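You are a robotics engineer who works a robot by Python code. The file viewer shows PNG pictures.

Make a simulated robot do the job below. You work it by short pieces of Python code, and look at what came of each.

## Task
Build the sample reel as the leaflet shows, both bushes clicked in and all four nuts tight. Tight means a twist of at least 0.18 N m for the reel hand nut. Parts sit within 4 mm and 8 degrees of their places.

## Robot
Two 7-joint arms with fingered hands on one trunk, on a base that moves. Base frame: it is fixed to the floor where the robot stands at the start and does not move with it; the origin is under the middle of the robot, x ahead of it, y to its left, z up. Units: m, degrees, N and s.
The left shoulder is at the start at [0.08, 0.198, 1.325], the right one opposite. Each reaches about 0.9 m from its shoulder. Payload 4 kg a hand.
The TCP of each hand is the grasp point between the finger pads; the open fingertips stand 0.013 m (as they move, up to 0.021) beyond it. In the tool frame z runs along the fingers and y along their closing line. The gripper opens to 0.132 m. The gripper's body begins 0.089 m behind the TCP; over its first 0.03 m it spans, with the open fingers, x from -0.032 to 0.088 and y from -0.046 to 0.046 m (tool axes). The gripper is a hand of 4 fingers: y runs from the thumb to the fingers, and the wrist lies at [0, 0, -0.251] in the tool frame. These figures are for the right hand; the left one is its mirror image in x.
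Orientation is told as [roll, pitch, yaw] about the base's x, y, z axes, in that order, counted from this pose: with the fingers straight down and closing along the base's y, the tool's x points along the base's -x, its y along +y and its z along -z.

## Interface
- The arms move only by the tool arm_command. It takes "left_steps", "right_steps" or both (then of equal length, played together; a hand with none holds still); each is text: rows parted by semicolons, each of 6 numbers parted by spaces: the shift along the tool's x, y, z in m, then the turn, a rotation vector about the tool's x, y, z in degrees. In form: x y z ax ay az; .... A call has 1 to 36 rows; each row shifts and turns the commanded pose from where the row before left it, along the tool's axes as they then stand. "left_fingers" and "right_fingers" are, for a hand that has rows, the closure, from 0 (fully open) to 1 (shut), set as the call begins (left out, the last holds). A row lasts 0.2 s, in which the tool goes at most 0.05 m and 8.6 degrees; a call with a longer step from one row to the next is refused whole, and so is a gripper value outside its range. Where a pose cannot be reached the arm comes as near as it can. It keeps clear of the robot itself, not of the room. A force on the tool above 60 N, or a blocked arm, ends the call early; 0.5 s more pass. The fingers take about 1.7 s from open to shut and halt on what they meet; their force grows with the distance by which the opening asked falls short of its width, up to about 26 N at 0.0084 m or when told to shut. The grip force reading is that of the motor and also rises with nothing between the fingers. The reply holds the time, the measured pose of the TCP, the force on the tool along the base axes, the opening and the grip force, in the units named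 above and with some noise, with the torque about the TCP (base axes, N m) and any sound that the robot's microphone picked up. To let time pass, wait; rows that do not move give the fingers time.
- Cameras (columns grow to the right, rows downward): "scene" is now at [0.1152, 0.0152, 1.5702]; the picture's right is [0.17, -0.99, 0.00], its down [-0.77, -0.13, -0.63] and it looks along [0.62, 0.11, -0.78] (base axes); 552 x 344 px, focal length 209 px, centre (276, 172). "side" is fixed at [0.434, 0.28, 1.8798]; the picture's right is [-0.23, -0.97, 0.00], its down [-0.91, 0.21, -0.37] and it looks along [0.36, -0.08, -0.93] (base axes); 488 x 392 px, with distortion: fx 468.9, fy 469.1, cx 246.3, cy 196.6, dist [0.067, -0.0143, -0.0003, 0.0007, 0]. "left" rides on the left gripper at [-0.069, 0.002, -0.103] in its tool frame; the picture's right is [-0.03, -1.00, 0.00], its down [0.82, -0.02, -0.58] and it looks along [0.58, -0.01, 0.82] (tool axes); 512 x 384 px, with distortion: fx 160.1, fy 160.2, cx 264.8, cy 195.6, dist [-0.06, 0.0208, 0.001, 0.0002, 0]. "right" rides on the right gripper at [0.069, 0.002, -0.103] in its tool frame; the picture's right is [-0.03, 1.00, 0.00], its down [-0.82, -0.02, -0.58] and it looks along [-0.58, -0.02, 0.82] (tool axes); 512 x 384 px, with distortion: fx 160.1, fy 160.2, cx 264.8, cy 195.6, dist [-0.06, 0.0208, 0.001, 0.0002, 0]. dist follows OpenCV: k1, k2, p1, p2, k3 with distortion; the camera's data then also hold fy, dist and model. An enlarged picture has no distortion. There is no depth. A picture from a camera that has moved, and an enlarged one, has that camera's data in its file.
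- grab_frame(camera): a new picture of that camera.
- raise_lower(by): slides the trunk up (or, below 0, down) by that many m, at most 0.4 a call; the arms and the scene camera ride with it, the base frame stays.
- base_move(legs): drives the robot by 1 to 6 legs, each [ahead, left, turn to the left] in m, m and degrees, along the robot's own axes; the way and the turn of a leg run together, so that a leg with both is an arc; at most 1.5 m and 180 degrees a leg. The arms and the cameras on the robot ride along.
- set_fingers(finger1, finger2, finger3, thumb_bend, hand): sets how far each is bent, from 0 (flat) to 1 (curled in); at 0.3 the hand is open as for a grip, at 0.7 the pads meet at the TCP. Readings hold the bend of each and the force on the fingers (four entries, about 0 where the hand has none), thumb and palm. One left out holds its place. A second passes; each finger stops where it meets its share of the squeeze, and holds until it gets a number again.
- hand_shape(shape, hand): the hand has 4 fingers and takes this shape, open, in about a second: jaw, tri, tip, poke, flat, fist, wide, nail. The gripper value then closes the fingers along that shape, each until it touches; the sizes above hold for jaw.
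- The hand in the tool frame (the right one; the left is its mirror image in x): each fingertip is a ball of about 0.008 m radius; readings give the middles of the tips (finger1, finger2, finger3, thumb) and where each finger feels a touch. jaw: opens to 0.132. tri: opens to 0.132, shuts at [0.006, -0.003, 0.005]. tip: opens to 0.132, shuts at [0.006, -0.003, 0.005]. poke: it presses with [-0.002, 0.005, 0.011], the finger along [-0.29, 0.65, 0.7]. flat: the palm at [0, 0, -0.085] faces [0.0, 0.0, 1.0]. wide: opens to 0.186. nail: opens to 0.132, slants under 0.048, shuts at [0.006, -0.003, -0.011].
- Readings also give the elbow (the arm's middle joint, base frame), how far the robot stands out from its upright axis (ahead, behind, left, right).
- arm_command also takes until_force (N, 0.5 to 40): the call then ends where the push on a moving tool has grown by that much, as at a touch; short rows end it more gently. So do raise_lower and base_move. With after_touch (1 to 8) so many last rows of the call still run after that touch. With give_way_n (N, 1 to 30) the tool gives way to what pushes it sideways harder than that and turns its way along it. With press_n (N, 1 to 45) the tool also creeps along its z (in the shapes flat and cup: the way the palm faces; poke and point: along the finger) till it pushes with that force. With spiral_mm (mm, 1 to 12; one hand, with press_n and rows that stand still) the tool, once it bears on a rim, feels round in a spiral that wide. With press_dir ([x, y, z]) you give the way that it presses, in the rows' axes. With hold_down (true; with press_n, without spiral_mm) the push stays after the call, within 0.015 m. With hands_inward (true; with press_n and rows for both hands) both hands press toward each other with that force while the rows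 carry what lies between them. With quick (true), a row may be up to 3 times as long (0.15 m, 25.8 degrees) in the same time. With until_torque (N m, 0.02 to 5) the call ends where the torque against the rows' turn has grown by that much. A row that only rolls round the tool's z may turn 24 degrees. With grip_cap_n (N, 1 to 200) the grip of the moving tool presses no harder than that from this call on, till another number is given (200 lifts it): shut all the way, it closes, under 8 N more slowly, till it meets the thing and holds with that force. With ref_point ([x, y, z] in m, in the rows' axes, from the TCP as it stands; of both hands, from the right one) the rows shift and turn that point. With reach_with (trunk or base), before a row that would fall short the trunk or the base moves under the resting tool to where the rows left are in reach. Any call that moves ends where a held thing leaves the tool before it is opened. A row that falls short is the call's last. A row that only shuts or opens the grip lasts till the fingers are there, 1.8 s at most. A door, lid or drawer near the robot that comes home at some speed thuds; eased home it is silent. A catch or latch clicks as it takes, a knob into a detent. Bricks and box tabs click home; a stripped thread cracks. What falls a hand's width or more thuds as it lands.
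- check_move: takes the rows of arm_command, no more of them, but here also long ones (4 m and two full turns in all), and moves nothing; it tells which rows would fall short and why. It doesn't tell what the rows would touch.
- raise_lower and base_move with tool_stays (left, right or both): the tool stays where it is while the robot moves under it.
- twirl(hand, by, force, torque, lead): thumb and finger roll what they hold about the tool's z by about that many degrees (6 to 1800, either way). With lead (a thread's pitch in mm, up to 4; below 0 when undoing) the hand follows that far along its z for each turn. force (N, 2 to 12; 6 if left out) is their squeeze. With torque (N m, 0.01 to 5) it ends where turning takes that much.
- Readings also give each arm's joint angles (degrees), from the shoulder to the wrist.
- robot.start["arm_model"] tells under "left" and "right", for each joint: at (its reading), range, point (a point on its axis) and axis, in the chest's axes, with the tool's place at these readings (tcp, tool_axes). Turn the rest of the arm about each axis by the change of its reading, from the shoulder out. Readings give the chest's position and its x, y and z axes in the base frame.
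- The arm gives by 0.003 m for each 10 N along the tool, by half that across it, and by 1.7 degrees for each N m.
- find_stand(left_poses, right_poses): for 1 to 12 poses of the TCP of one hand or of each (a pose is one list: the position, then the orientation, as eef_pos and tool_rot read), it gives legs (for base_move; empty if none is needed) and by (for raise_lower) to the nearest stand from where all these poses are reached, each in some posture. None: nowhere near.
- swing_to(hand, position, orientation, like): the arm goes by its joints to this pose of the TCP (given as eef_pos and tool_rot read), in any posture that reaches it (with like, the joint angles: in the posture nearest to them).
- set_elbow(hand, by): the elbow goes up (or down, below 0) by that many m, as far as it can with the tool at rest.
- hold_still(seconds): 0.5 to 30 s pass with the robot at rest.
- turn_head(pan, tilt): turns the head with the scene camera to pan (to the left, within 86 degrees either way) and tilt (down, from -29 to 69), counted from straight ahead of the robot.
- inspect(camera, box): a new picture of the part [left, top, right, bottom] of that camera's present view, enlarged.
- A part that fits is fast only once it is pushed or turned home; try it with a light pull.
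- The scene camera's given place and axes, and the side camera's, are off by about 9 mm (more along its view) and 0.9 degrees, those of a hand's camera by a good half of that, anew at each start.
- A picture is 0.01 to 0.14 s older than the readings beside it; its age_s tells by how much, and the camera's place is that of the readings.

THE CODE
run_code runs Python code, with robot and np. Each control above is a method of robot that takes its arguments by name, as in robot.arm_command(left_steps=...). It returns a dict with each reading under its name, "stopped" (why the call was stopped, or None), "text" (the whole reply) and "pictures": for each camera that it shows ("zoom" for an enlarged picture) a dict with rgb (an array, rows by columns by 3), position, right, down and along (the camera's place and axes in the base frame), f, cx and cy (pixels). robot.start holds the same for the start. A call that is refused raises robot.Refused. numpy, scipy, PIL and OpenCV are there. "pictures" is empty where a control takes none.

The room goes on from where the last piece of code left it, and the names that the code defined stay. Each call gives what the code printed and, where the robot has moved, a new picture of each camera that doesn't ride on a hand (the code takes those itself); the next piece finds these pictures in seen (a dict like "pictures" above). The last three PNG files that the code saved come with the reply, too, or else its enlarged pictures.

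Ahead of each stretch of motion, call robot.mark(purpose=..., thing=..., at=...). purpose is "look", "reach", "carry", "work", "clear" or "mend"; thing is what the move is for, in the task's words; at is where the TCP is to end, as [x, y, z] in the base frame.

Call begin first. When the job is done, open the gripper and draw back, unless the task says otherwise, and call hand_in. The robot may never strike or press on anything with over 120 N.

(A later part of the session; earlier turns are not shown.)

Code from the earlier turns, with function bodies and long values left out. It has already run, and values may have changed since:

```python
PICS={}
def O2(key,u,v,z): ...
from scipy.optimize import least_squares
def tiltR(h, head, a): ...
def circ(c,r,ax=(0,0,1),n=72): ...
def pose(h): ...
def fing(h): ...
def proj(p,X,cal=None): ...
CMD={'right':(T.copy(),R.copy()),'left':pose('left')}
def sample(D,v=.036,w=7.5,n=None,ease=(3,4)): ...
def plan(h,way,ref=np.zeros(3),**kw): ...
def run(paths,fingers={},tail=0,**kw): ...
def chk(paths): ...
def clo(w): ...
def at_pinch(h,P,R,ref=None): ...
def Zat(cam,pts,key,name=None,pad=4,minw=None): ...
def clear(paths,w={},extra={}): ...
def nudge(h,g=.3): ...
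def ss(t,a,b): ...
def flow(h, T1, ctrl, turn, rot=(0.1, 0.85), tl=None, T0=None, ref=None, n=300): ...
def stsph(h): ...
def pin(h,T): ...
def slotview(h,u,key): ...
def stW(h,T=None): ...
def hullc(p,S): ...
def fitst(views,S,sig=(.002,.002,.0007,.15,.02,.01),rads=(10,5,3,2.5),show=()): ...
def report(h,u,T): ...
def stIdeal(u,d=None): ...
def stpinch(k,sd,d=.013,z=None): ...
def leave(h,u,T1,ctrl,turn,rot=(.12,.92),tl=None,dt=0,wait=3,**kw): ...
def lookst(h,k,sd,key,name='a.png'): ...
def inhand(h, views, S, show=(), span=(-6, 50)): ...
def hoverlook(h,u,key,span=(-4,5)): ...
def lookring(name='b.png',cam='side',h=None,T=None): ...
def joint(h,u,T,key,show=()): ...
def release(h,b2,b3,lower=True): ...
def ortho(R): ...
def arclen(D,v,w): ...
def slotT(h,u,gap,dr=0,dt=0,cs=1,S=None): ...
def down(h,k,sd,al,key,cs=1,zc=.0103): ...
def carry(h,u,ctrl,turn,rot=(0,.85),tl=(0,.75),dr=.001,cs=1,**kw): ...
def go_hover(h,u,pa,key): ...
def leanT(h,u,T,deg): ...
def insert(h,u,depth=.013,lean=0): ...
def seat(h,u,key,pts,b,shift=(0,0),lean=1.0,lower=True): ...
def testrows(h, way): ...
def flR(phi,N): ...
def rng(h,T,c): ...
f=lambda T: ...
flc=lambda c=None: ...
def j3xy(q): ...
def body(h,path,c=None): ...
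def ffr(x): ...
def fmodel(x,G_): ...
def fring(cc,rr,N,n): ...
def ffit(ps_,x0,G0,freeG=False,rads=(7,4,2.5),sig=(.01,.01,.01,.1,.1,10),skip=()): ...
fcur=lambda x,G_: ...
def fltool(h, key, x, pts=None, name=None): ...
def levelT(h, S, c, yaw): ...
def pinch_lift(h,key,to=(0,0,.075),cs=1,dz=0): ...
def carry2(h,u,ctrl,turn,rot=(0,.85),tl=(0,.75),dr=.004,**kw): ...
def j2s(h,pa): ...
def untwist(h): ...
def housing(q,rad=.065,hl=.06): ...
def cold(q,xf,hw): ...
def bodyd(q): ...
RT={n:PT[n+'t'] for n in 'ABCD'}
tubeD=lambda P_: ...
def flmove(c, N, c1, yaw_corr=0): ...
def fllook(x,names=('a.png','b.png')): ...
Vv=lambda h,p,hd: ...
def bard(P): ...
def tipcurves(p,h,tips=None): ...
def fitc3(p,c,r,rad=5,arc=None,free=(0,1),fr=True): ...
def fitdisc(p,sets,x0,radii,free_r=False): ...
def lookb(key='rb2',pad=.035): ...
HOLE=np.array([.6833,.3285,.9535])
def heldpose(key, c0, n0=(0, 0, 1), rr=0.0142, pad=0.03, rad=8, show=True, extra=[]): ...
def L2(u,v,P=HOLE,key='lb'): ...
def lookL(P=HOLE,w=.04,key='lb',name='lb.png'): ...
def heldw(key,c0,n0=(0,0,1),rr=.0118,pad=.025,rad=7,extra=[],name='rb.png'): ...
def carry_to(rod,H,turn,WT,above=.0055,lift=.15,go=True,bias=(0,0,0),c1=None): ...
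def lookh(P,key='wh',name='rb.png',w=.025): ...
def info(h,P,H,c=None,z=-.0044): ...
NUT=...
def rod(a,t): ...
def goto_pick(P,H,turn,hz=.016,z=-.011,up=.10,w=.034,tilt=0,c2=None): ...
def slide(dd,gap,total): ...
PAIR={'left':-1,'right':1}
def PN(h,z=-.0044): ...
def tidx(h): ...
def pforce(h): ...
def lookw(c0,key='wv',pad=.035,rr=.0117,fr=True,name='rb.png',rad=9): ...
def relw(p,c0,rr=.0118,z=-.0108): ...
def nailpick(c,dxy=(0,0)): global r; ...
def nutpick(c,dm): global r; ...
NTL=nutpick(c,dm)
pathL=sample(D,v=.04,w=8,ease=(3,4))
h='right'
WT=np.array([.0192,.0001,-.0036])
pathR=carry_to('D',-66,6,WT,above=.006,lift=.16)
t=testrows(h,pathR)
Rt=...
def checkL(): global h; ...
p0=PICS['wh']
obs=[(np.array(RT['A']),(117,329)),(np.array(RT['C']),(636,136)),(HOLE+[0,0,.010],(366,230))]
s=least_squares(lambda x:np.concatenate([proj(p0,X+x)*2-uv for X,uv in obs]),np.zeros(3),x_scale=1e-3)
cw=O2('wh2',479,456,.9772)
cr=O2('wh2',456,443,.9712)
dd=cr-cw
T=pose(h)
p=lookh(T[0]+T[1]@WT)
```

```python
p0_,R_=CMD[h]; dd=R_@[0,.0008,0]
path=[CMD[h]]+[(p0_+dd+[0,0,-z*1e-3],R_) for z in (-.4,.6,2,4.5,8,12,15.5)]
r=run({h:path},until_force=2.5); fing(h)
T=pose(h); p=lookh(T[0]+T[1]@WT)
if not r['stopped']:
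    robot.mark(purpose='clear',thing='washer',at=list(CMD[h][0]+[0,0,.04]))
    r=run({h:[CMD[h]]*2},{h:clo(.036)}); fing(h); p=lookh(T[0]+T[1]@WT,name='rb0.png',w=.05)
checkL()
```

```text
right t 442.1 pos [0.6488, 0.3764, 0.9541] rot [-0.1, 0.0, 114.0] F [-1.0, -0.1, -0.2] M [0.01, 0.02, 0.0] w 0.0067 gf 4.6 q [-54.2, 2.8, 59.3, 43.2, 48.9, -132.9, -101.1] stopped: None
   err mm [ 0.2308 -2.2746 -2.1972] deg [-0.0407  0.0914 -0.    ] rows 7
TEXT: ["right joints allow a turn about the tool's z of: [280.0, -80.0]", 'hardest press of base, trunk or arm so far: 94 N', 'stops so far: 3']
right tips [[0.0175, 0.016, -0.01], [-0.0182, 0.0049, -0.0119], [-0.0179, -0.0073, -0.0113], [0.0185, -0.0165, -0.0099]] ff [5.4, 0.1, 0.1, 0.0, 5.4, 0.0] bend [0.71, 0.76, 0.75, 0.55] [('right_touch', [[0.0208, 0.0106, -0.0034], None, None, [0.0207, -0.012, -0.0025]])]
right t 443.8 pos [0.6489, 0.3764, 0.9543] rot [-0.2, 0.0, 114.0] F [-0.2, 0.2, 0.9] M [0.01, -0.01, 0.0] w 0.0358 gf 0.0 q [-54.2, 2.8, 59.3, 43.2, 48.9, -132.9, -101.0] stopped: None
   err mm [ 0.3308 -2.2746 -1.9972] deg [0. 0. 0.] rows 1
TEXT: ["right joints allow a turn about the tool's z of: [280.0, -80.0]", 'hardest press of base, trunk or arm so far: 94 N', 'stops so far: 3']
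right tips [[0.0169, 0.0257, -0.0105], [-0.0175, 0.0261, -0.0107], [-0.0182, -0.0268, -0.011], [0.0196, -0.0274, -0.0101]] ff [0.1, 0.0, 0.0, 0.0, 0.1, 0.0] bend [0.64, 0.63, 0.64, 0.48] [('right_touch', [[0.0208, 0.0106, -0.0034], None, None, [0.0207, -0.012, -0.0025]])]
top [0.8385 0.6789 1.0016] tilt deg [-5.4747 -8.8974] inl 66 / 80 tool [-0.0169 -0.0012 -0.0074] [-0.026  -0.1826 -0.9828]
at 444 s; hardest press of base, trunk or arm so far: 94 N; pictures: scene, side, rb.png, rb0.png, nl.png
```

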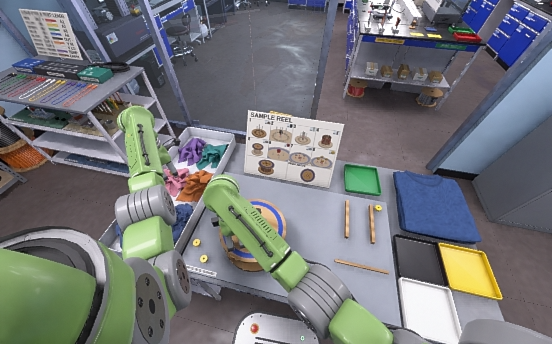

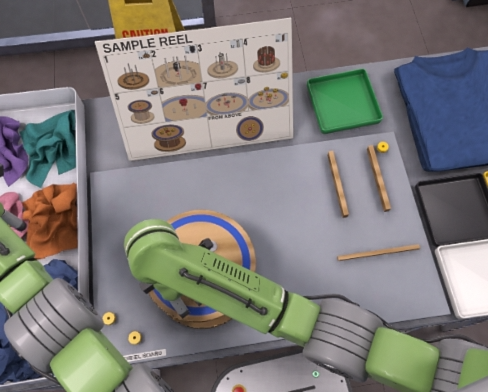

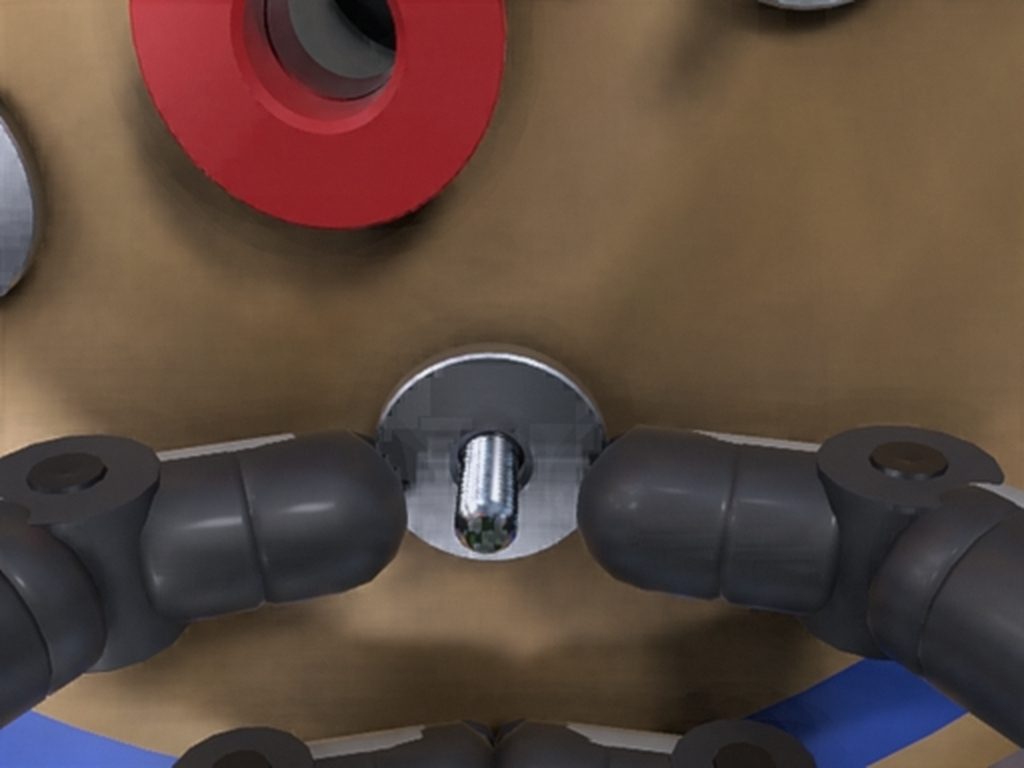

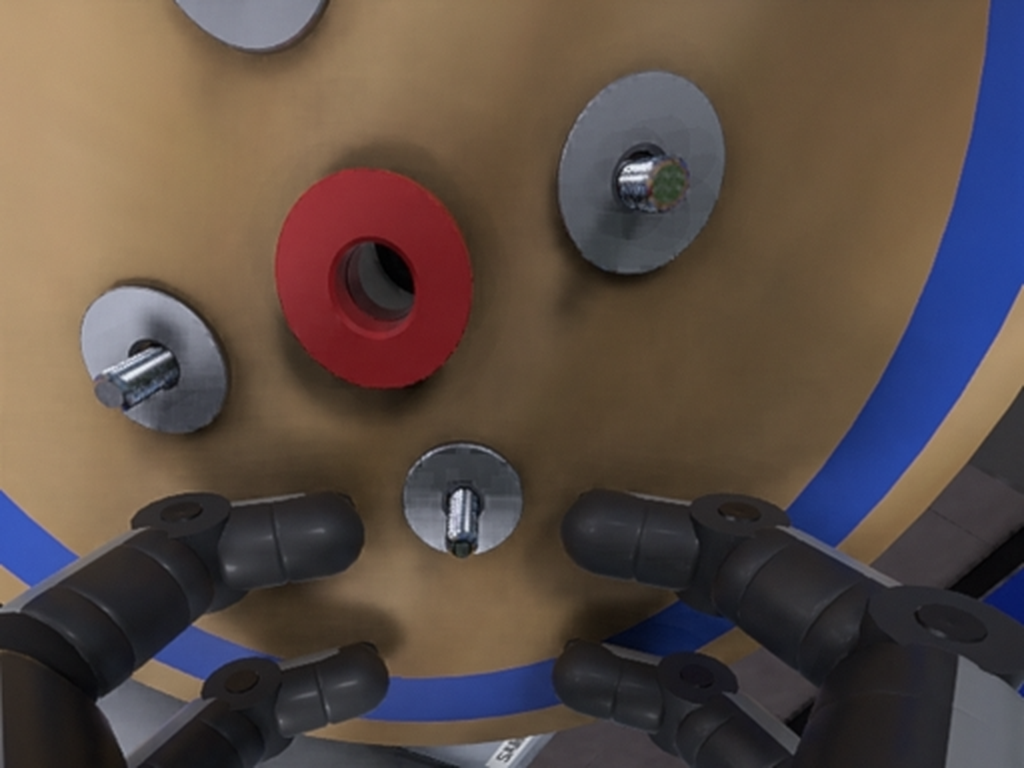

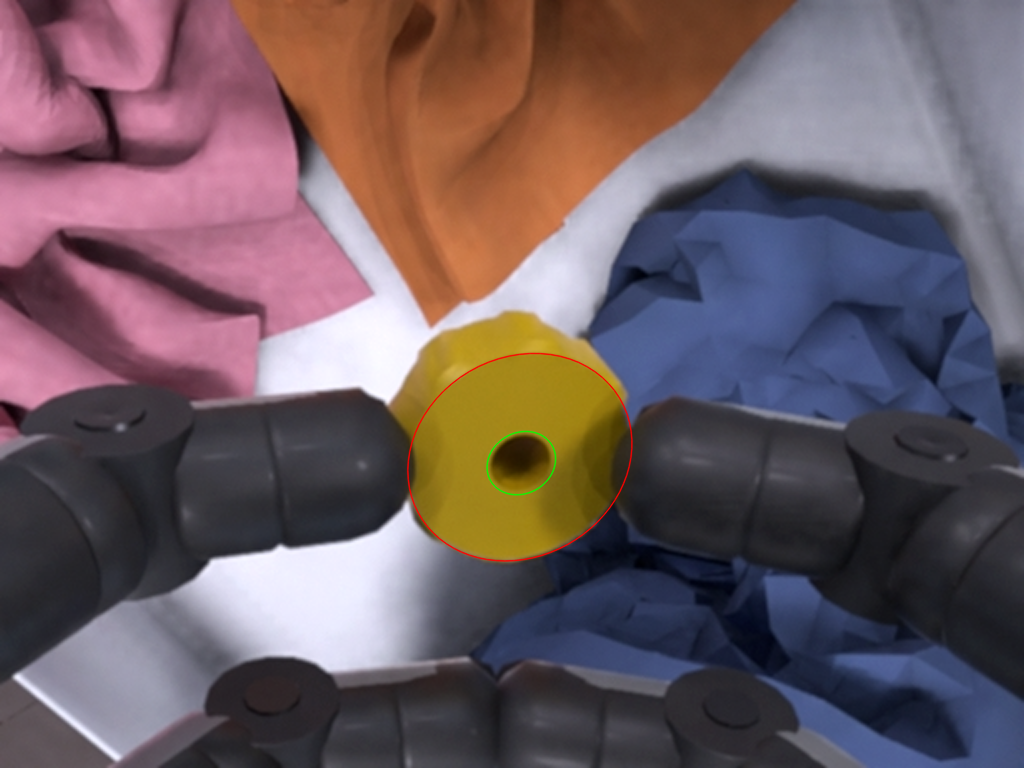

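```python
h='right'; nudge(h,.7); PAIR['right']=-1
ps=Zat('side',np.array([NUT['n2']+[a*.02,b*.02,0] for a in(1,-1) for b in (1,-1)]),'n2s')
c2,r2,k=fitc3(ps,[.9033,-.1651,.8472],.0125,rad=6); print(c2,r2,k); NUT['n2']=c2
for H_ in(-94,-104,-114): print(info(h,NUT['n2'],H_,z=-.008))
ref=PN(h,-.011); Pw=NUT['n2']+[0,0,.022]; T1=at_pinch(h,Pw,tiltR(h,-96,0),ref); cur=CMD[h][0]+CMD[h][1]@ref
D=flow(h,T1,[cur+[0,0,.09],cur+[.10,-.25,.05],Pw+[-.04,.03,.13]],-30,rot=(.15,.85),ref=ref)
pathR=sample(D,v=.04,w=8,ease=(3,5)); print(len(pathR),testrows(h,pathR)); body(h,pathR[::2])
SP=np.array([.83,.485,.8472]); NTL=np.array([-.0175,-.001,-.0085]); nudge('left',.6)
T1=at_pinch('left',SP+[0,0,.008],tiltR('left',-90,0),NTL)
D=flow('left',T1,[np.array([.86,.56,1.02]),SP+[0,0,.12]],-50,rot=(0,.7),ref=NTL)
pathL=sample(D,v=.036,w=8,ease=(3,5)); pathL=[pathL[0]]*(len(pathR)-len(pathL))+pathL; print(len(pathL)); body('left',pathL[::2])
chk({'left':pathL,'right':pathR})
sh=lambda P:[(T_[0]+T_[1]@[0,0,-.016],T_[1]) for T_ in P]
clear({'left':sh(pathL),'right':sh(pathR)},{'left':.03,'right':.036})
```

```text
[ 0.9029 -0.165   0.8472] 0.01243388103236301 61
H-94 j1=18 j2[40,57] j5[24,31] j6[-101,-84] j7[-170,-163] body[191,222]
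H-104 j1=18 j2[40,56] j5[25,31] j6[-101,-86] j7[-159,-153] body[191,219]
H-114 j1=18 j2[38,52] j5[25,32] j6[-103,-86] j7[-149,-142] body[185,214]
23 every row is in reach
right upper arm margin mm: likely [ 86.  84.  76.  66.  52.  43.  63.  93. 119. 155. 175. 188.] worst [ 81.  81.  74.  64.  52.  36.  46.  76. 109. 143. 175. 182.]
23
left upper arm margin mm: likely [144. 144. 144. 144. 144. 140. 130. 126. 121. 115. 120. 124.] worst [141. 141. 141. 141. 141. 136. 122. 114. 105.  98. 103. 103.]
check: every row is in reach
left fingertips at the last pose, as now bent (base frame): [[0.849, 0.485, 0.857], [0.836, 0.521, 0.857], [0.824, 0.521, 0.857], [0.812, 0.485, 0.856]]
right fingertips at the last pose, as now bent (base frame): [[0.874, -0.196, 0.868], [0.877, -0.161, 0.868], [0.929, -0.166, 0.869], [0.926, -0.203, 0.868]]
left wrist range [  38. -145.   24.] [  57. -114.   67.] end [  14.    8.   43.   42.   38. -114.   24.]
right wrist range [  32. -147. -160.] [  60. -103.  -94.] end [  18.   36.   22.   27.   32. -103. -160.]
clear mm {('l', 'board'): (17, 22, 0), ('l', 'bin'): (40, 18, 0), ('l', 'cloth'): (29, 0, 7), ('l', 'top'): (47, 22, 33), ('r', 'board'): (28, 22, 0), ('r', 'rods'): (14, 1, 0), ('r', 'top'): (3, 0, 0), ('r', 'staves'): (8, 0, 0), 'hands': (27, 0, 0)} rows 22
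at 444 s; hardest press of base, trunk or arm so far: 94 N; pictures: scene, side, 1195_zoom.png
```

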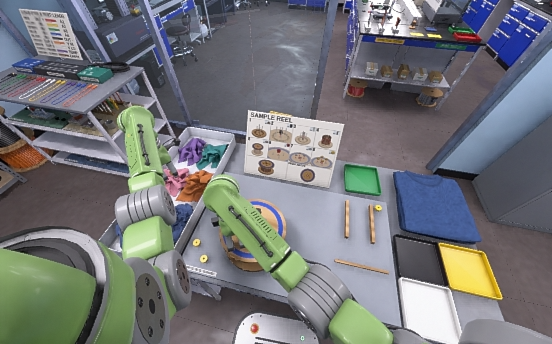

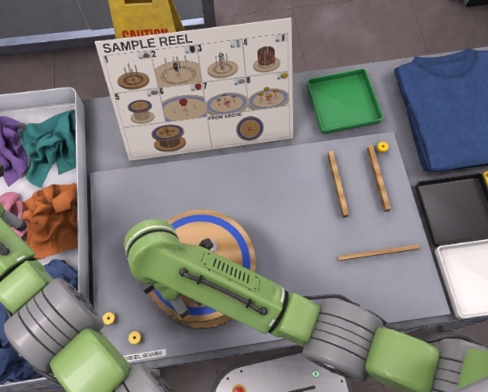

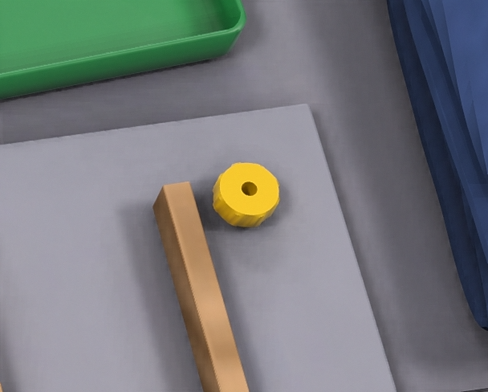

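```python
T1=at_pinch(h,Pw,tiltR(h,-103,0),ref)
D=flow(h,T1,[cur+[0,0,.09],cur+[.10,-.25,.05],Pw+[-.04,.03,.13]],-37,rot=(.15,.85),ref=ref)
pathR=sample(D,v=.04,w=8,ease=(3,5),n=22); print(len(pathR),testrows(h,pathR))
robot.mark(purpose='reach',thing='nut',at=list(pathR[-1][0]-[0,0,.022]))
r=run({'left':pathL,'right':pathR}); fing('left')
p,c,d=lookw(NUT['n2'],rr=.0124); d2=relw(p,c,rr=.01245)
checkL()
```

```text
23 every row is in reach
left t 449.1 pos [0.8292, 0.5024, 0.8456] rot [-0.1, 0.1, -90.3] F [-0.3, 0.5, 0.1] M [-0.01, 0.02, -0.02] w 0.0082 gf 9.8 q [14.6, 6.2, 43.1, 43.3, 37.0, -113.1, 22.4] stopped: None
   err mm [-1.8 -0.1 -1.1] deg [ 0.1003  0.0997 -0.2999] rows 22
right t 449.1 pos [0.8997, -0.1799, 0.8569] rot [0.2, 0.1, 77.2] F [0.5, 1.6, 0.4] M [-0.02, 0.0, -0.01] w 0.0362 gf 0.1 q [17.4, 35.5, 20.5, 29.9, 32.4, -103.7, -152.2] stopped: None
   err mm [ 0.8936  2.6338 -1.3   ] deg [-0.0528  0.2173  0.1998] rows 22
TEXT: ["left joints allow a turn about the tool's z of: [200.0, -150.0]", "right joints allow a turn about the tool's z of: [330.0, -20.0]", 'hardest press of base, trunk or arm so far: 94 N', 'stops so far: 3']
left tips [[-0.0173, 0.0195, -0.0108], [0.0181, 0.0064, -0.0109], [0.0181, -0.006, -0.0109], [-0.0183, -0.0178, -0.01]] ff [9.2, 0.0, 0.1, 0.1, 10.1, 0.1] bend [0.69, 0.76, 0.75, 0.54] [('left_touch', [[-0.0192, 0.0135, -0.0044], None, None, [-0.016, -0.0136, -0.0036]])]
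c [ 0.902  -0.1657  0.8472] r 0.01247 62 mid [-0.0179 -0.0003 -0.0108] world offset [-0.0015 -0.0024 -0.0211] tool [0.0027 0.0008 0.0211]
size-based offset [-0.0015 -0.0026 -0.0209] 62
top [0.8291 0.4858 0.853 ] tilt deg [-10.8022  -2.8984] inl 66 / 82 tool [-0.017  -0.0009 -0.0074] [-0.0506 -0.1896 -0.9805]
at 449 s; hardest press of base, trunk or arm so far: 94 N; pictures: scene, side, rb.png, nl.png
```

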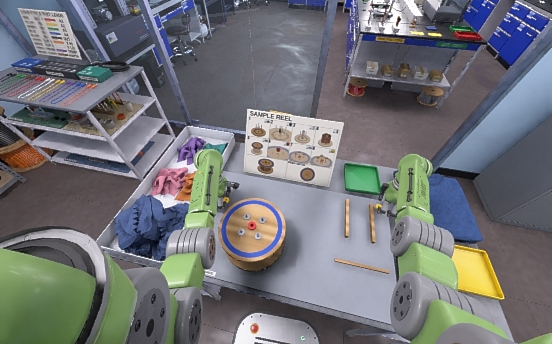

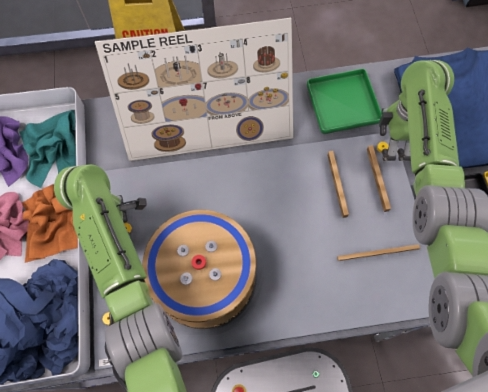

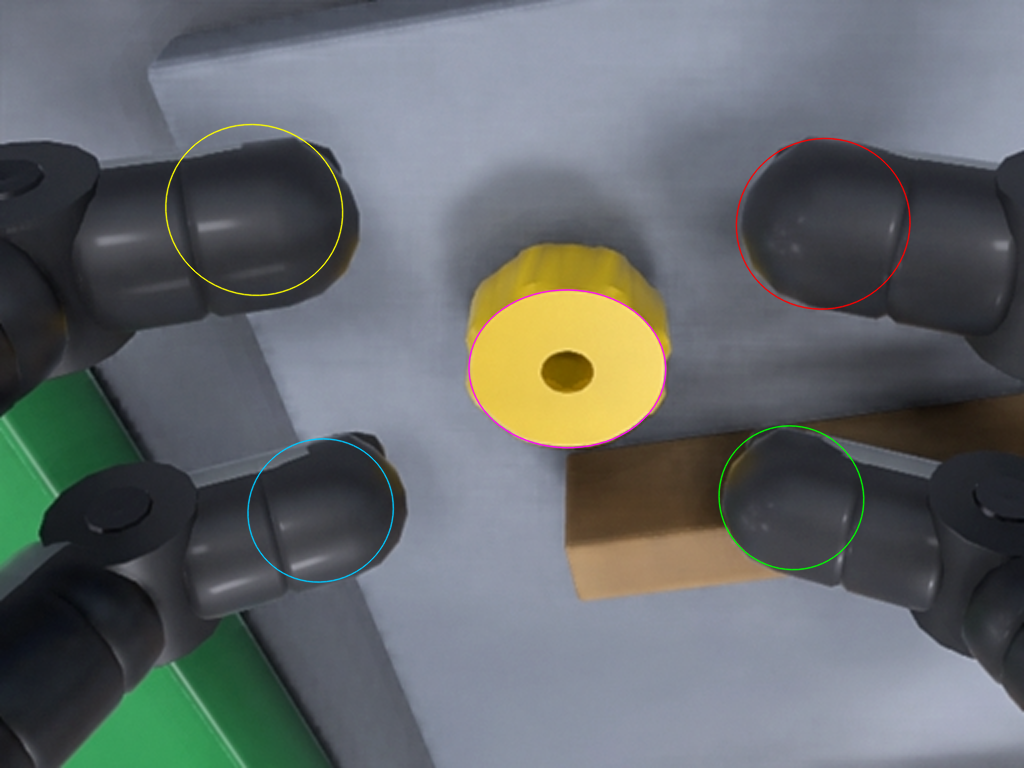

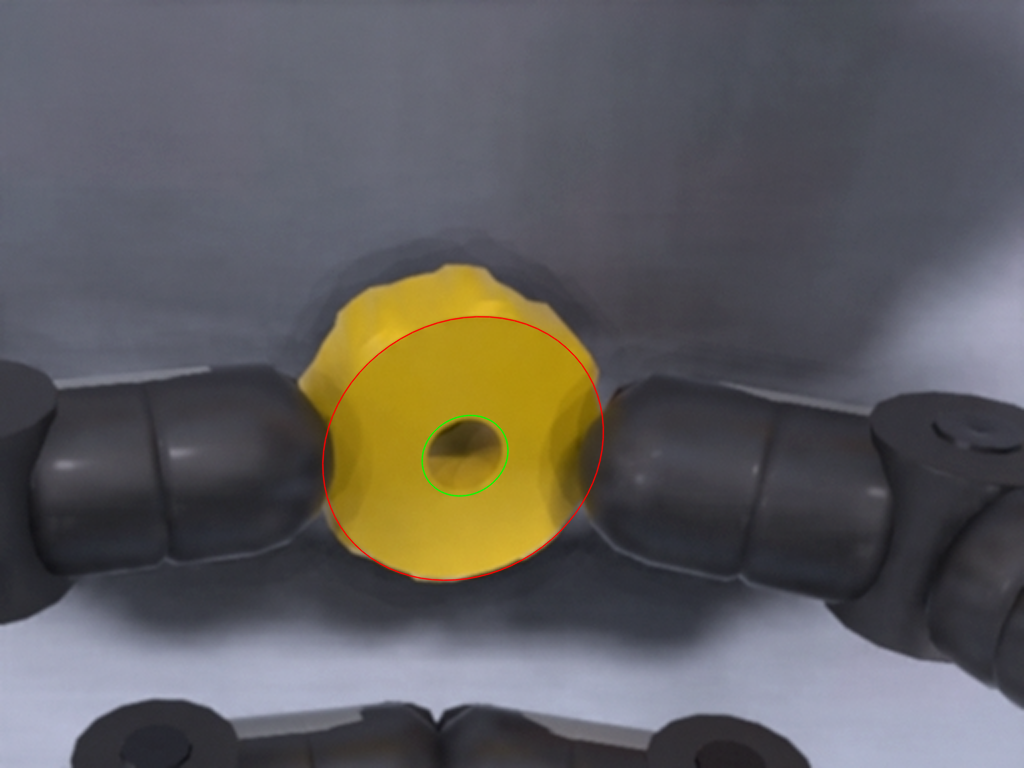

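```python
cR,dR=c.copy(),(d+d2)/2
h='left'; robot.mark(purpose='mend',thing='nut',at=list(CMD[h][0]-[0,0,.006]))
p0_,R_=CMD[h]
r=run({h:[CMD[h]]+[(p0_-[0,0,z*1e-3],R_) for z in (1.5,3,4.5,6,7.5,9)]},until_force=2); fing(h)
r=run({h:[CMD[h]]*2},{h:clo(.036)}); fing(h)
p,c,d=lookw(SP+[-.001,.001,0],rr=.0124,name='nl.png'); d2=relw(p,c,rr=.01245); NUT['n1']=c
h='right'; robot.mark(purpose='reach',thing='nut',at=list(CMD[h][0]+dR))
r=run({h:plan(h,[(CMD[h][0]+dR+[0,0,-.0015],CMD[h][1])],v=.009,ease=(1,2))})
p,c,d=lookw(cR,rr=.0124); d2=relw(p,c,rr=.01245); dm=(d+d2)/2
```

```text
left t 450.6 pos [0.8312, 0.5025, 0.8402] rot [-0.2, 0.1, -90.3] F [0.3, 1.0, 0.4] M [0.0, -0.02, -0.03] w 0.0082 gf 9.8 q [14.5, 7.0, 42.2, 42.7, 36.5, -112.2, 22.0] stopped: stopped in row 5 (left hand): the force on the tool changed by as much as was asked; the commanded pose now lies on the row's line, as far along as the tool got
   err mm [0.2 0.  2.5] deg [ 0.1005  0.1997 -0.2998] rows 6
TEXT: ["left joints allow a turn about the tool's z of: [200.0, -150.0]", 'hardest press of base, trunk or arm so far: 94 N', 'stops so far: 3', "stopped in row 5 (left hand): the force on the tool changed by as much as was asked; the commanded pose now lies on the row's line, as far along as the tool got"]
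left tips [[-0.0173, 0.0195, -0.0108], [0.0181, 0.0064, -0.0109], [0.0181, -0.006, -0.0109], [-0.0183, -0.0178, -0.01]] ff [9.3, 0.0, 0.1, 0.0, 10.0, 0.0] bend [0.69, 0.76, 0.75, 0.54] [('left_touch', [[-0.0189, 0.0146, -0.0059], None, None, [-0.0155, -0.0128, -0.0036]])]
left t 452.1 pos [0.8311, 0.5026, 0.8403] rot [-0.1, 0.1, -90.3] F [-0.6, -0.2, 0.3] M [0.0, 0.03, -0.02] w 0.0364 gf 0.1 q [14.5, 7.0, 42.2, 42.8, 36.5, -112.1, 22.0] stopped: None
   err mm [-0.1  0.1  0.1] deg [-0.0005 -0.1    -0.0002] rows 1
TEXT: ["left joints allow a turn about the tool's z of: [200.0, -150.0]", 'hardest press of base, trunk or arm so far: 94 N', 'stops so far: 3']
left tips [[-0.0181, 0.0269, -0.0099], [0.0182, 0.0262, -0.0105], [0.0182, -0.0257, -0.0114], [-0.0176, -0.0269, -0.0098]] ff [0.0, 0.0, 0.0, 0.1, 0.0, 0.0] bend [0.62, 0.63, 0.63, 0.48] [('left_touch', [[-0.0189, 0.0146, -0.0059], None, None, [-0.0155, -0.0128, -0.0036]])]
c [0.8289 0.4852 0.8472] r 0.01173 7 mid [-0.0179  0.     -0.0099] world offset [-0.0022  0.0007 -0.0034] tool [ 0.0007 -0.0022  0.0034]
size-based offset [ 0.0001 -0.0005 -0.0028] 10
right t 453.5 pos [0.8988, -0.1822, 0.8344] rot [0.2, 0.1, 77.2] F [0.4, 0.1, 0.0] M [-0.02, -0.01, 0.01] w 0.0362 gf 0.1 q [17.7, 38.7, 15.1, 27.8, 29.9, -98.1, -155.1] stopped: None
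   err mm [ 1.4615  2.8376 -1.2739] deg [-0.0528  0.2173  0.1998] rows 5
TEXT: ["right joints allow a turn about the tool's z of: [330.0, -20.0]", 'hardest press of base, trunk or arm so far: 94 N', 'stops so far: 3']
c [ 0.9019 -0.1668  0.8472] r 0.01236 65 mid [-0.0179 -0.0003 -0.0108] world offset [-0.0002 -0.0009  0.0012] tool [ 0.0009 -0.     -0.0012]
size-based offset [-0.     -0.0002  0.0006] 65
at 454 s; hardest press of base, trunk or arm so far: 94 N; pictures: scene, side, nl.png, rb.png
```

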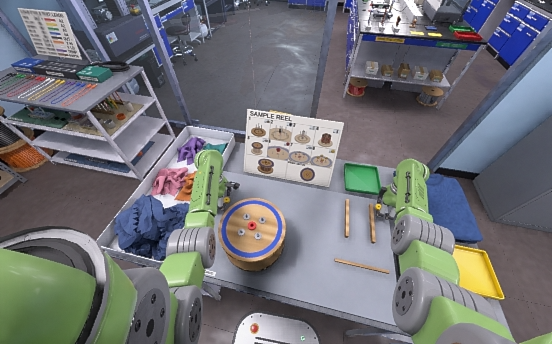

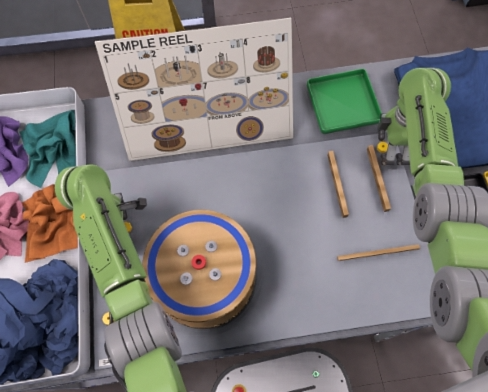

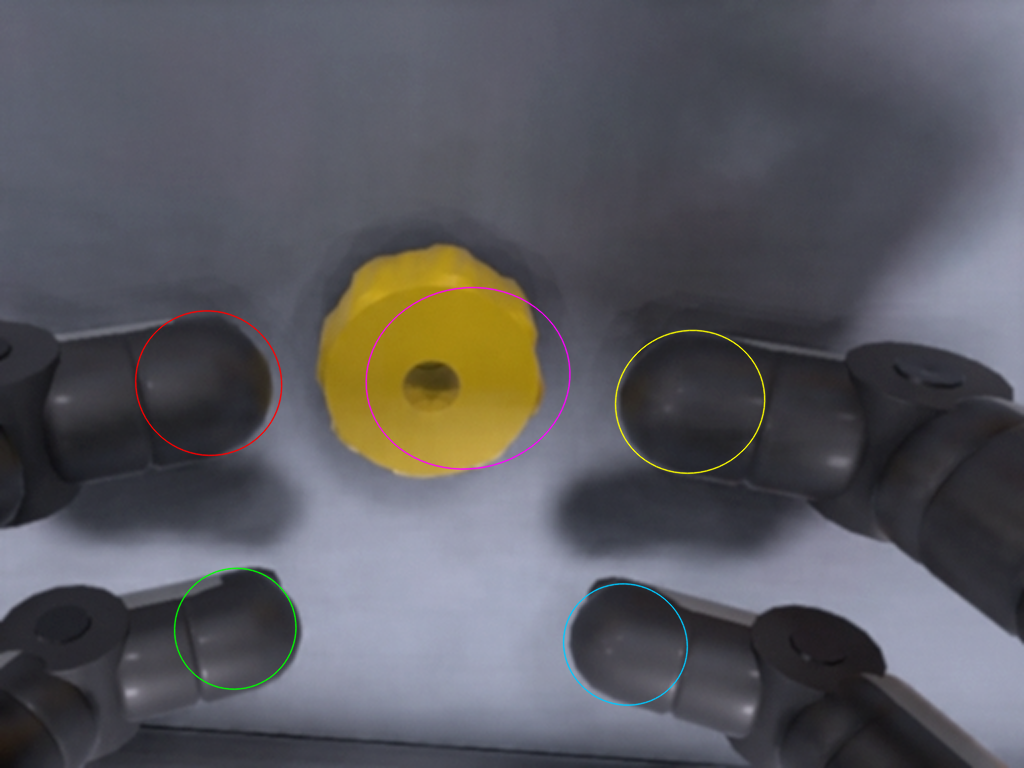

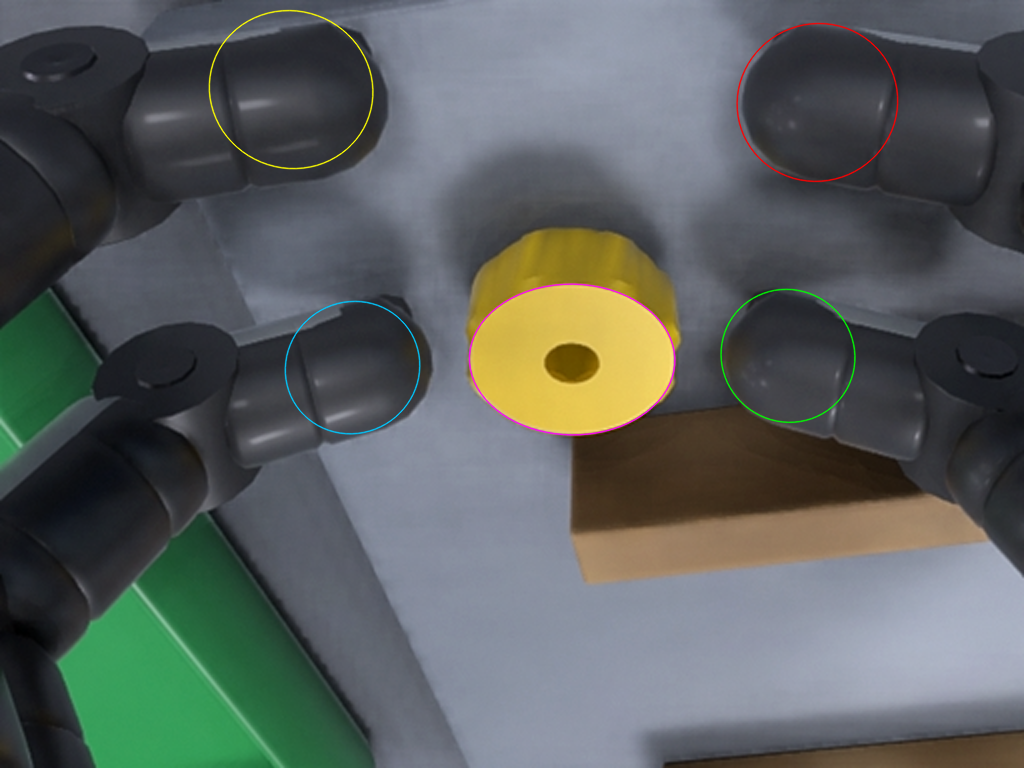

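```python
def nutpick(c,dm,cap=10,depth=.003):
    global r
    p0_,R_=CMD[h]
    r=run({h:[CMD[h],(p0_+[dm[0],dm[1],dm[2]-depth],R_)]},{h:1.0},tail=10,grip_cap_n=cap); fing(h)
    p,c,d=lookw(c,rr=.0124,name='rb0.png'); T=p['T']; NT=T[1].T@(c-T[0]); print('NT',NT)
    if min(pforce(h))>3:
        robot.mark(purpose='carry',thing='nut',at=list(CMD[h][0]+[0,0,.028]))
        p0_,R_=CMD[h]
        r=run({h:[CMD[h]]+[(p0_+[0,0,z],R_) for z in (.004,.012,.020,.028)]}); fing(h)
        T=pose(h); p,c,n=heldw('wh',T[0]+T[1]@NT,rr=.0124); NT=p['T'][1].T@(c-p['T'][0])
    return NT
NT=nutpick(c,dm,cap=12)
```

```text
right t 456.2 pos [0.8973, -0.1839, 0.8348] rot [0.2, 0.1, 77.2] F [0.2, 0.4, 0.6] M [0.01, 0.01, 0.02] w 0.008 gf 12.5 q [17.8, 38.8, 14.8, 27.7, 29.7, -97.7, -155.3] stopped: None
   err mm [0.0662 1.6901 1.1938] deg [-0.0528  0.2173  0.1998] rows 11
TEXT: ["right joints allow a turn about the tool's z of: [330.0, -10.0]", 'hardest press of base, trunk or arm so far: 94 N', 'stops so far: 3']
right tips [[0.0181, 0.0042, -0.0103], [-0.0171, 0.0182, -0.0105], [-0.0183, -0.0182, -0.0112], [0.0182, -0.0083, -0.0113]] ff [0.0, 6.5, 6.4, 0.1, 0.0, 0.1] bend [0.77, 0.7, 0.7, 0.61] [('right_touch', [None, [-0.018, 0.0137, -0.0116], [-0.0189, -0.0119, -0.0107], None])]
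c [ 0.902  -0.1643  0.8472] r 0.01261 57 mid [-0.0177  0.     -0.0109] world offset [-0.0001  0.002   0.0026] tool [-0.002   0.0006 -0.0026]
NT [-0.02    0.0006 -0.0135]
right t 457.5 pos [0.8975, -0.1832, 0.8613] rot [0.1, 0.1, 77.2] F [-0.3, -0.4, -0.5] M [-0.02, -0.02, -0.01] w 0.0077 gf 12.1 q [17.7, 34.4, 21.8, 30.5, 32.9, -104.8, -152.0] stopped: None
   err mm [ 0.2662  2.3901 -0.3062] deg [-0.0752  0.1198  0.1999] rows 4
TEXT: ["right joints allow a turn about the tool's z of: [330.0, -20.0]", 'hardest press of base, trunk or arm so far: 94 N', 'stops so far: 3']
right tips [[0.0181, 0.0042, -0.0103], [-0.018, 0.0181, -0.0123], [-0.0179, -0.0186, -0.0125], [0.0179, -0.0083, -0.0119]] ff [0.1, 9.4, 9.4, 0.0, 0.0, 0.0] bend [0.77, 0.7, 0.7, 0.85] [('right_touch', [None, [-0.0172, 0.013, -0.011], [-0.0193, -0.0121, -0.0112], None])]
top [ 0.9013 -0.1652  0.8762] tilt deg [0.1931 0.1103] inl 80 / 80 tool [-0.0189  0.0006 -0.0149] [-0.0015 -0.0022 -1.    ]
at 458 s; hardest press of base, trunk or arm so far: 94 N; pictures: scene, side, rb0.png, rb.png
```

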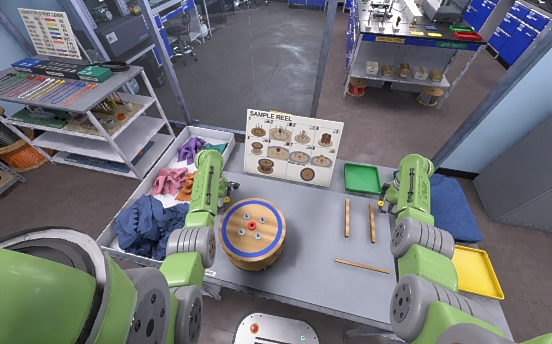

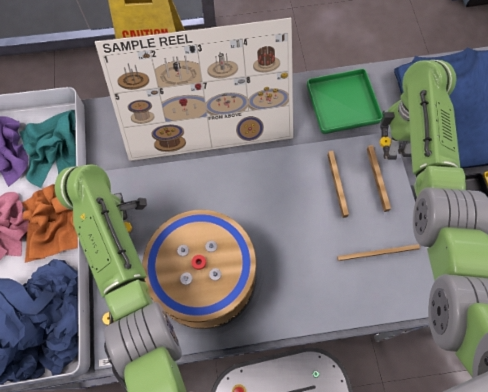

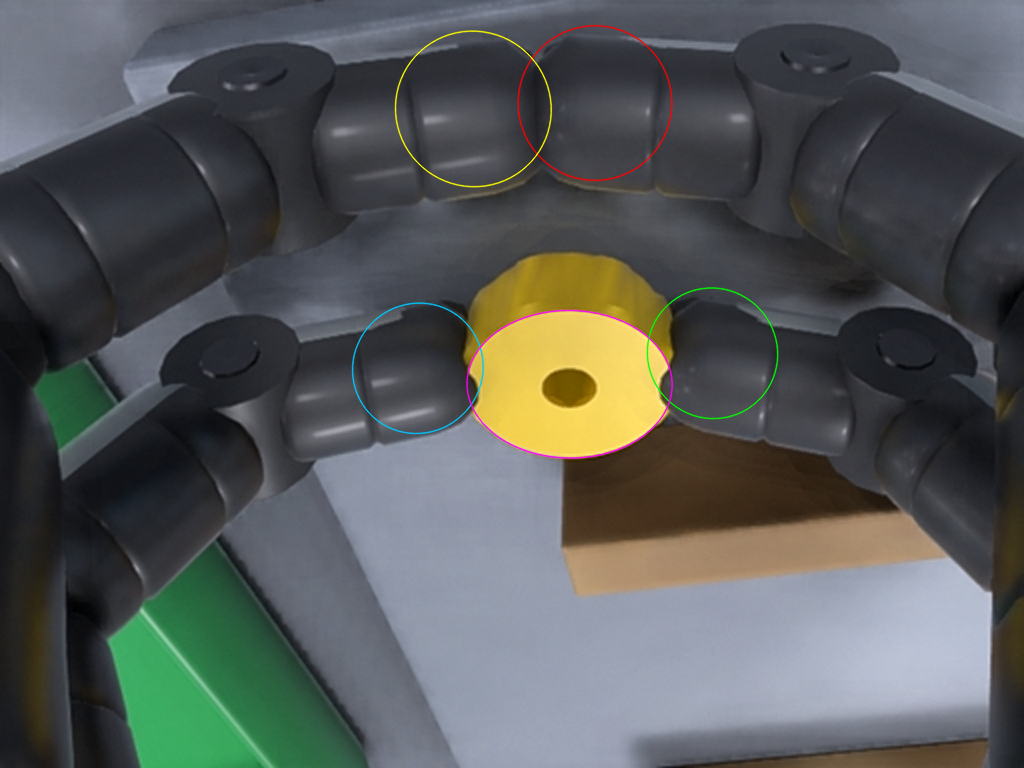

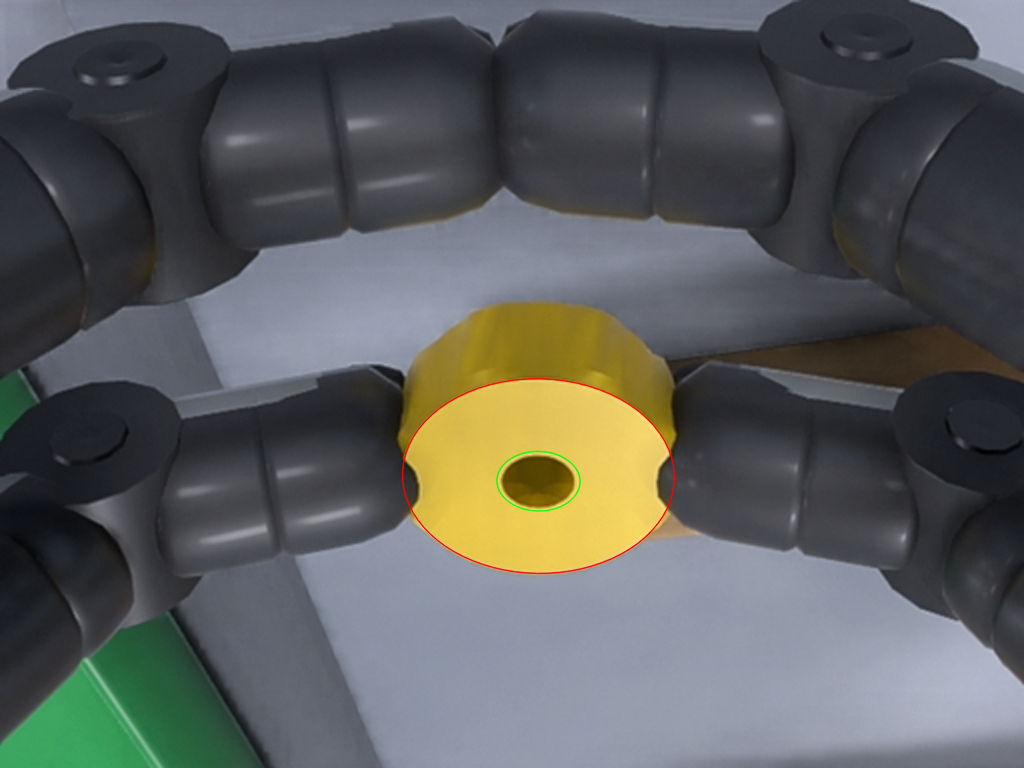

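```python
nudge(h,.6); NT=np.array([-.0189,.0006,-.0147])
ps=Zat('side',np.array([HOLE+[a*.05,b*.05,0] for a in(1,-1) for b in (1,-1)]),'top0','sb.png')
cb,rb,k=fitc3(ps,HOLE+[0,0,.01],.0142,rad=6); print('bush',cb,rb,k)
path=carry_to('B',-24,79,NT,above=.0185,lift=.14)
def circle(T0,ref,deg,n,dz=0.,ease=False):
    P=T0[0]+T0[1]@ref; out=[]
    for k in range(n+1):
        t=k/n; R_=rod([0,0,1],np.radians(deg*t))@T0[1]; out.append((P+[0,0,dz*t]-R_@ref,R_))
    return out
st1=circle(path[-1],NT,-310,36,-.004)
print(testrows(h,path[::2]+[path[-1]]+st1[2::2])); body(h,st1[::3]); clear({h:sh(st1)},{h:.02})
```

```text
bush [0.6833 0.3281 0.9635] 0.014334850832074496 69
20 every row is in reach
right upper arm margin mm: likely [182. 169. 143. 120.  95.  75.  69.  77.  87.  86.] worst [175. 158. 126. 104.  82.  62.  53.  59.  69.  73.]
right wrist range [  33. -148. -157.] [  60. -105. -130.] end [ -40.   -3.   74.   34.   49. -133. -157.]
clear mm {('r', 'board'): (15, 0, 21), ('r', 'rods'): (5, 19, 14), ('r', 'top'): (8, 19, 0), ('r', 'staves'): (12, 19, 7)} rows 19
every row is in reach
right upper arm margin mm: likely [80. 70. 72. 69. 75. 75. 76. 72. 77. 73. 80. 83. 83.] worst [73. 69. 69. 69. 70. 71. 72. 72. 73. 73. 76. 80. 80.]
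right wrist range [  51. -141. -153.] [  55. -136.  156.] end [ -42.    2.   72.   34.   51. -136.  156.]
clear mm {('r', 'rods'): (8, 32, 7), ('r', 'top'): (20, 36, 0), ('r', 'staves'): (24, 36, 14), 'hands': (12, 28, 0)} rows 36
at 461 s; hardest press of base, trunk or arm so far: 94 N; pictures: scene, side, sb.png
```

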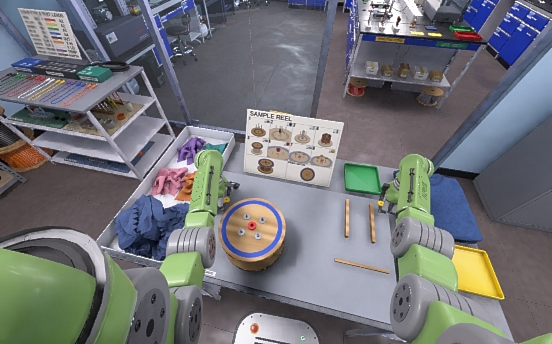

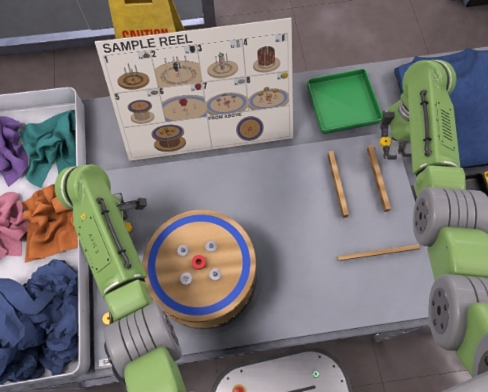

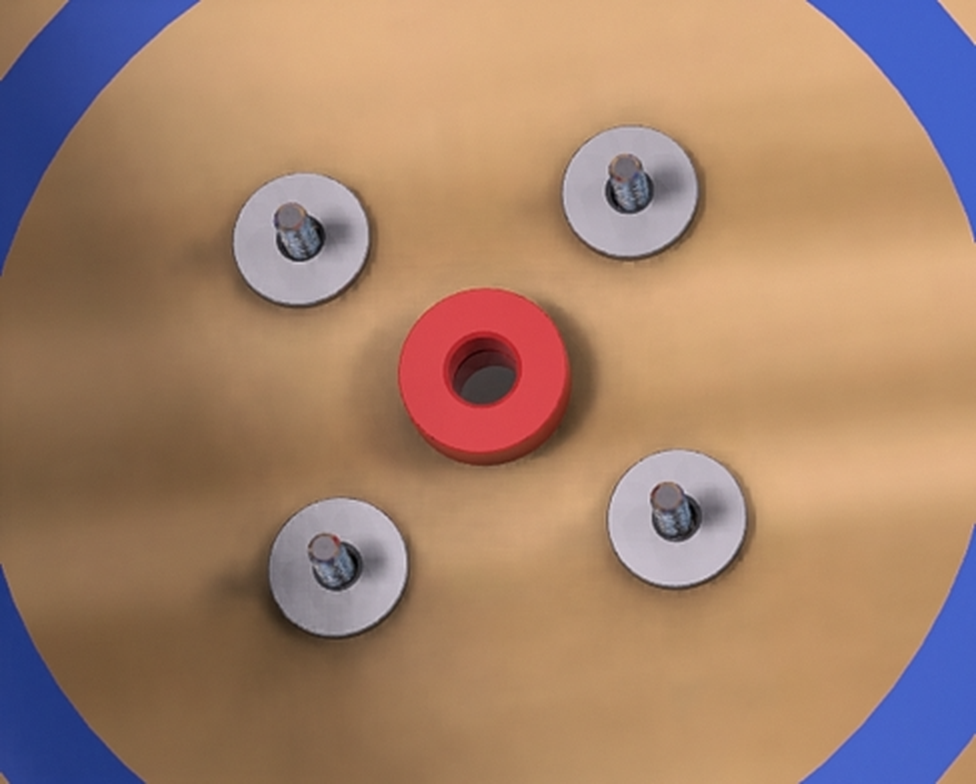

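```python
for k_,uv in {'A':(290,217),'B':(624,168),'C':(666,496),'D':(324,548)}.items():
    X=O2('top0',*uv,.972); print(k_,X,X-RT[k_]); RT[k_]=X
WC={k_:fitc3(PICS['top0'],np.r_[RT[k_][:2],.956],.0118,rad=6,fr=False)[0] for k_ in 'ABCD'}; print(WC)
BC=cb.copy()
robot.mark(purpose='carry',thing='nut',at=list(path[-1][0]-[0,0,.004]))
r=run({h:path}); fing(h)
T=pose(h); Rt=np.array(RT['B'])
p,c,n=heldw('wh',T[0]+T[1]@NT,rr=.0124,pad=.05,extra=[circ(BC,.0142)]+[circ(WC[k_],.0118) for k_ in 'ABCD']+[circ(RT[k_],.003) for k_ in 'ABCD'])
```

```text
A [0.7143 0.355  0.972 ] [-0.0001 -0.      0.    ]
B [0.7104 0.2975 0.972 ] [-0.0001  0.0002  0.    ]
C [0.6527 0.3014 0.972 ] [-0.0001  0.0001  0.    ]
D [0.6565 0.3589 0.972 ] [-0.0002 -0.      0.    ]
{'A': array([0.7151, 0.3551, 0.956 ]), 'B': array([0.711 , 0.2976, 0.956 ]), 'C': array([0.6526, 0.3007, 0.956 ]), 'D': array([0.6568, 0.3586, 0.956 ])}
right t 465.8 pos [0.7306, 0.292, 0.9743] rot [0.3, -0.1, 155.9] F [-0.5, -1.1, 0.3] M [-0.03, 0.01, -0.03] w 0.0073 gf 11.8 q [-39.8, 2.0, 61.3, 46.5, 55.4, -142.0, -151.0] stopped: None
   err mm [ 2.5781  1.8109 -1.491 ] deg [-0.2332  0.2136 -0.0997] rows 19
TEXT: ["right joints allow a turn about the tool's z of: [340.0, -40.0]", 'hardest press of base, trunk or arm so far: 94 N', 'stops so far: 3']
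right tips [[0.0181, 0.0042, -0.0103], [-0.018, 0.0181, -0.0123], [-0.0179, -0.0186, -0.0125], [0.0179, -0.0083, -0.0119]] ff [0.0, 9.3, 9.3, 0.1, 0.0, 0.1] bend [0.77, 0.7, 0.7, 0.85] [('right_touch', [None, [-0.0174, 0.0126, -0.0115], [-0.0187, -0.0122, -0.0115], None])]
top [0.7135 0.2982 0.9913] tilt deg [-1.5375 -0.7262] inl 73 / 78 tool [-0.0181  0.0004 -0.0158] [-0.0207  0.0251 -0.9995]
at 466 s; hardest press of base, trunk or arm so far: 94 N; pictures: scene, side, rb.png
```

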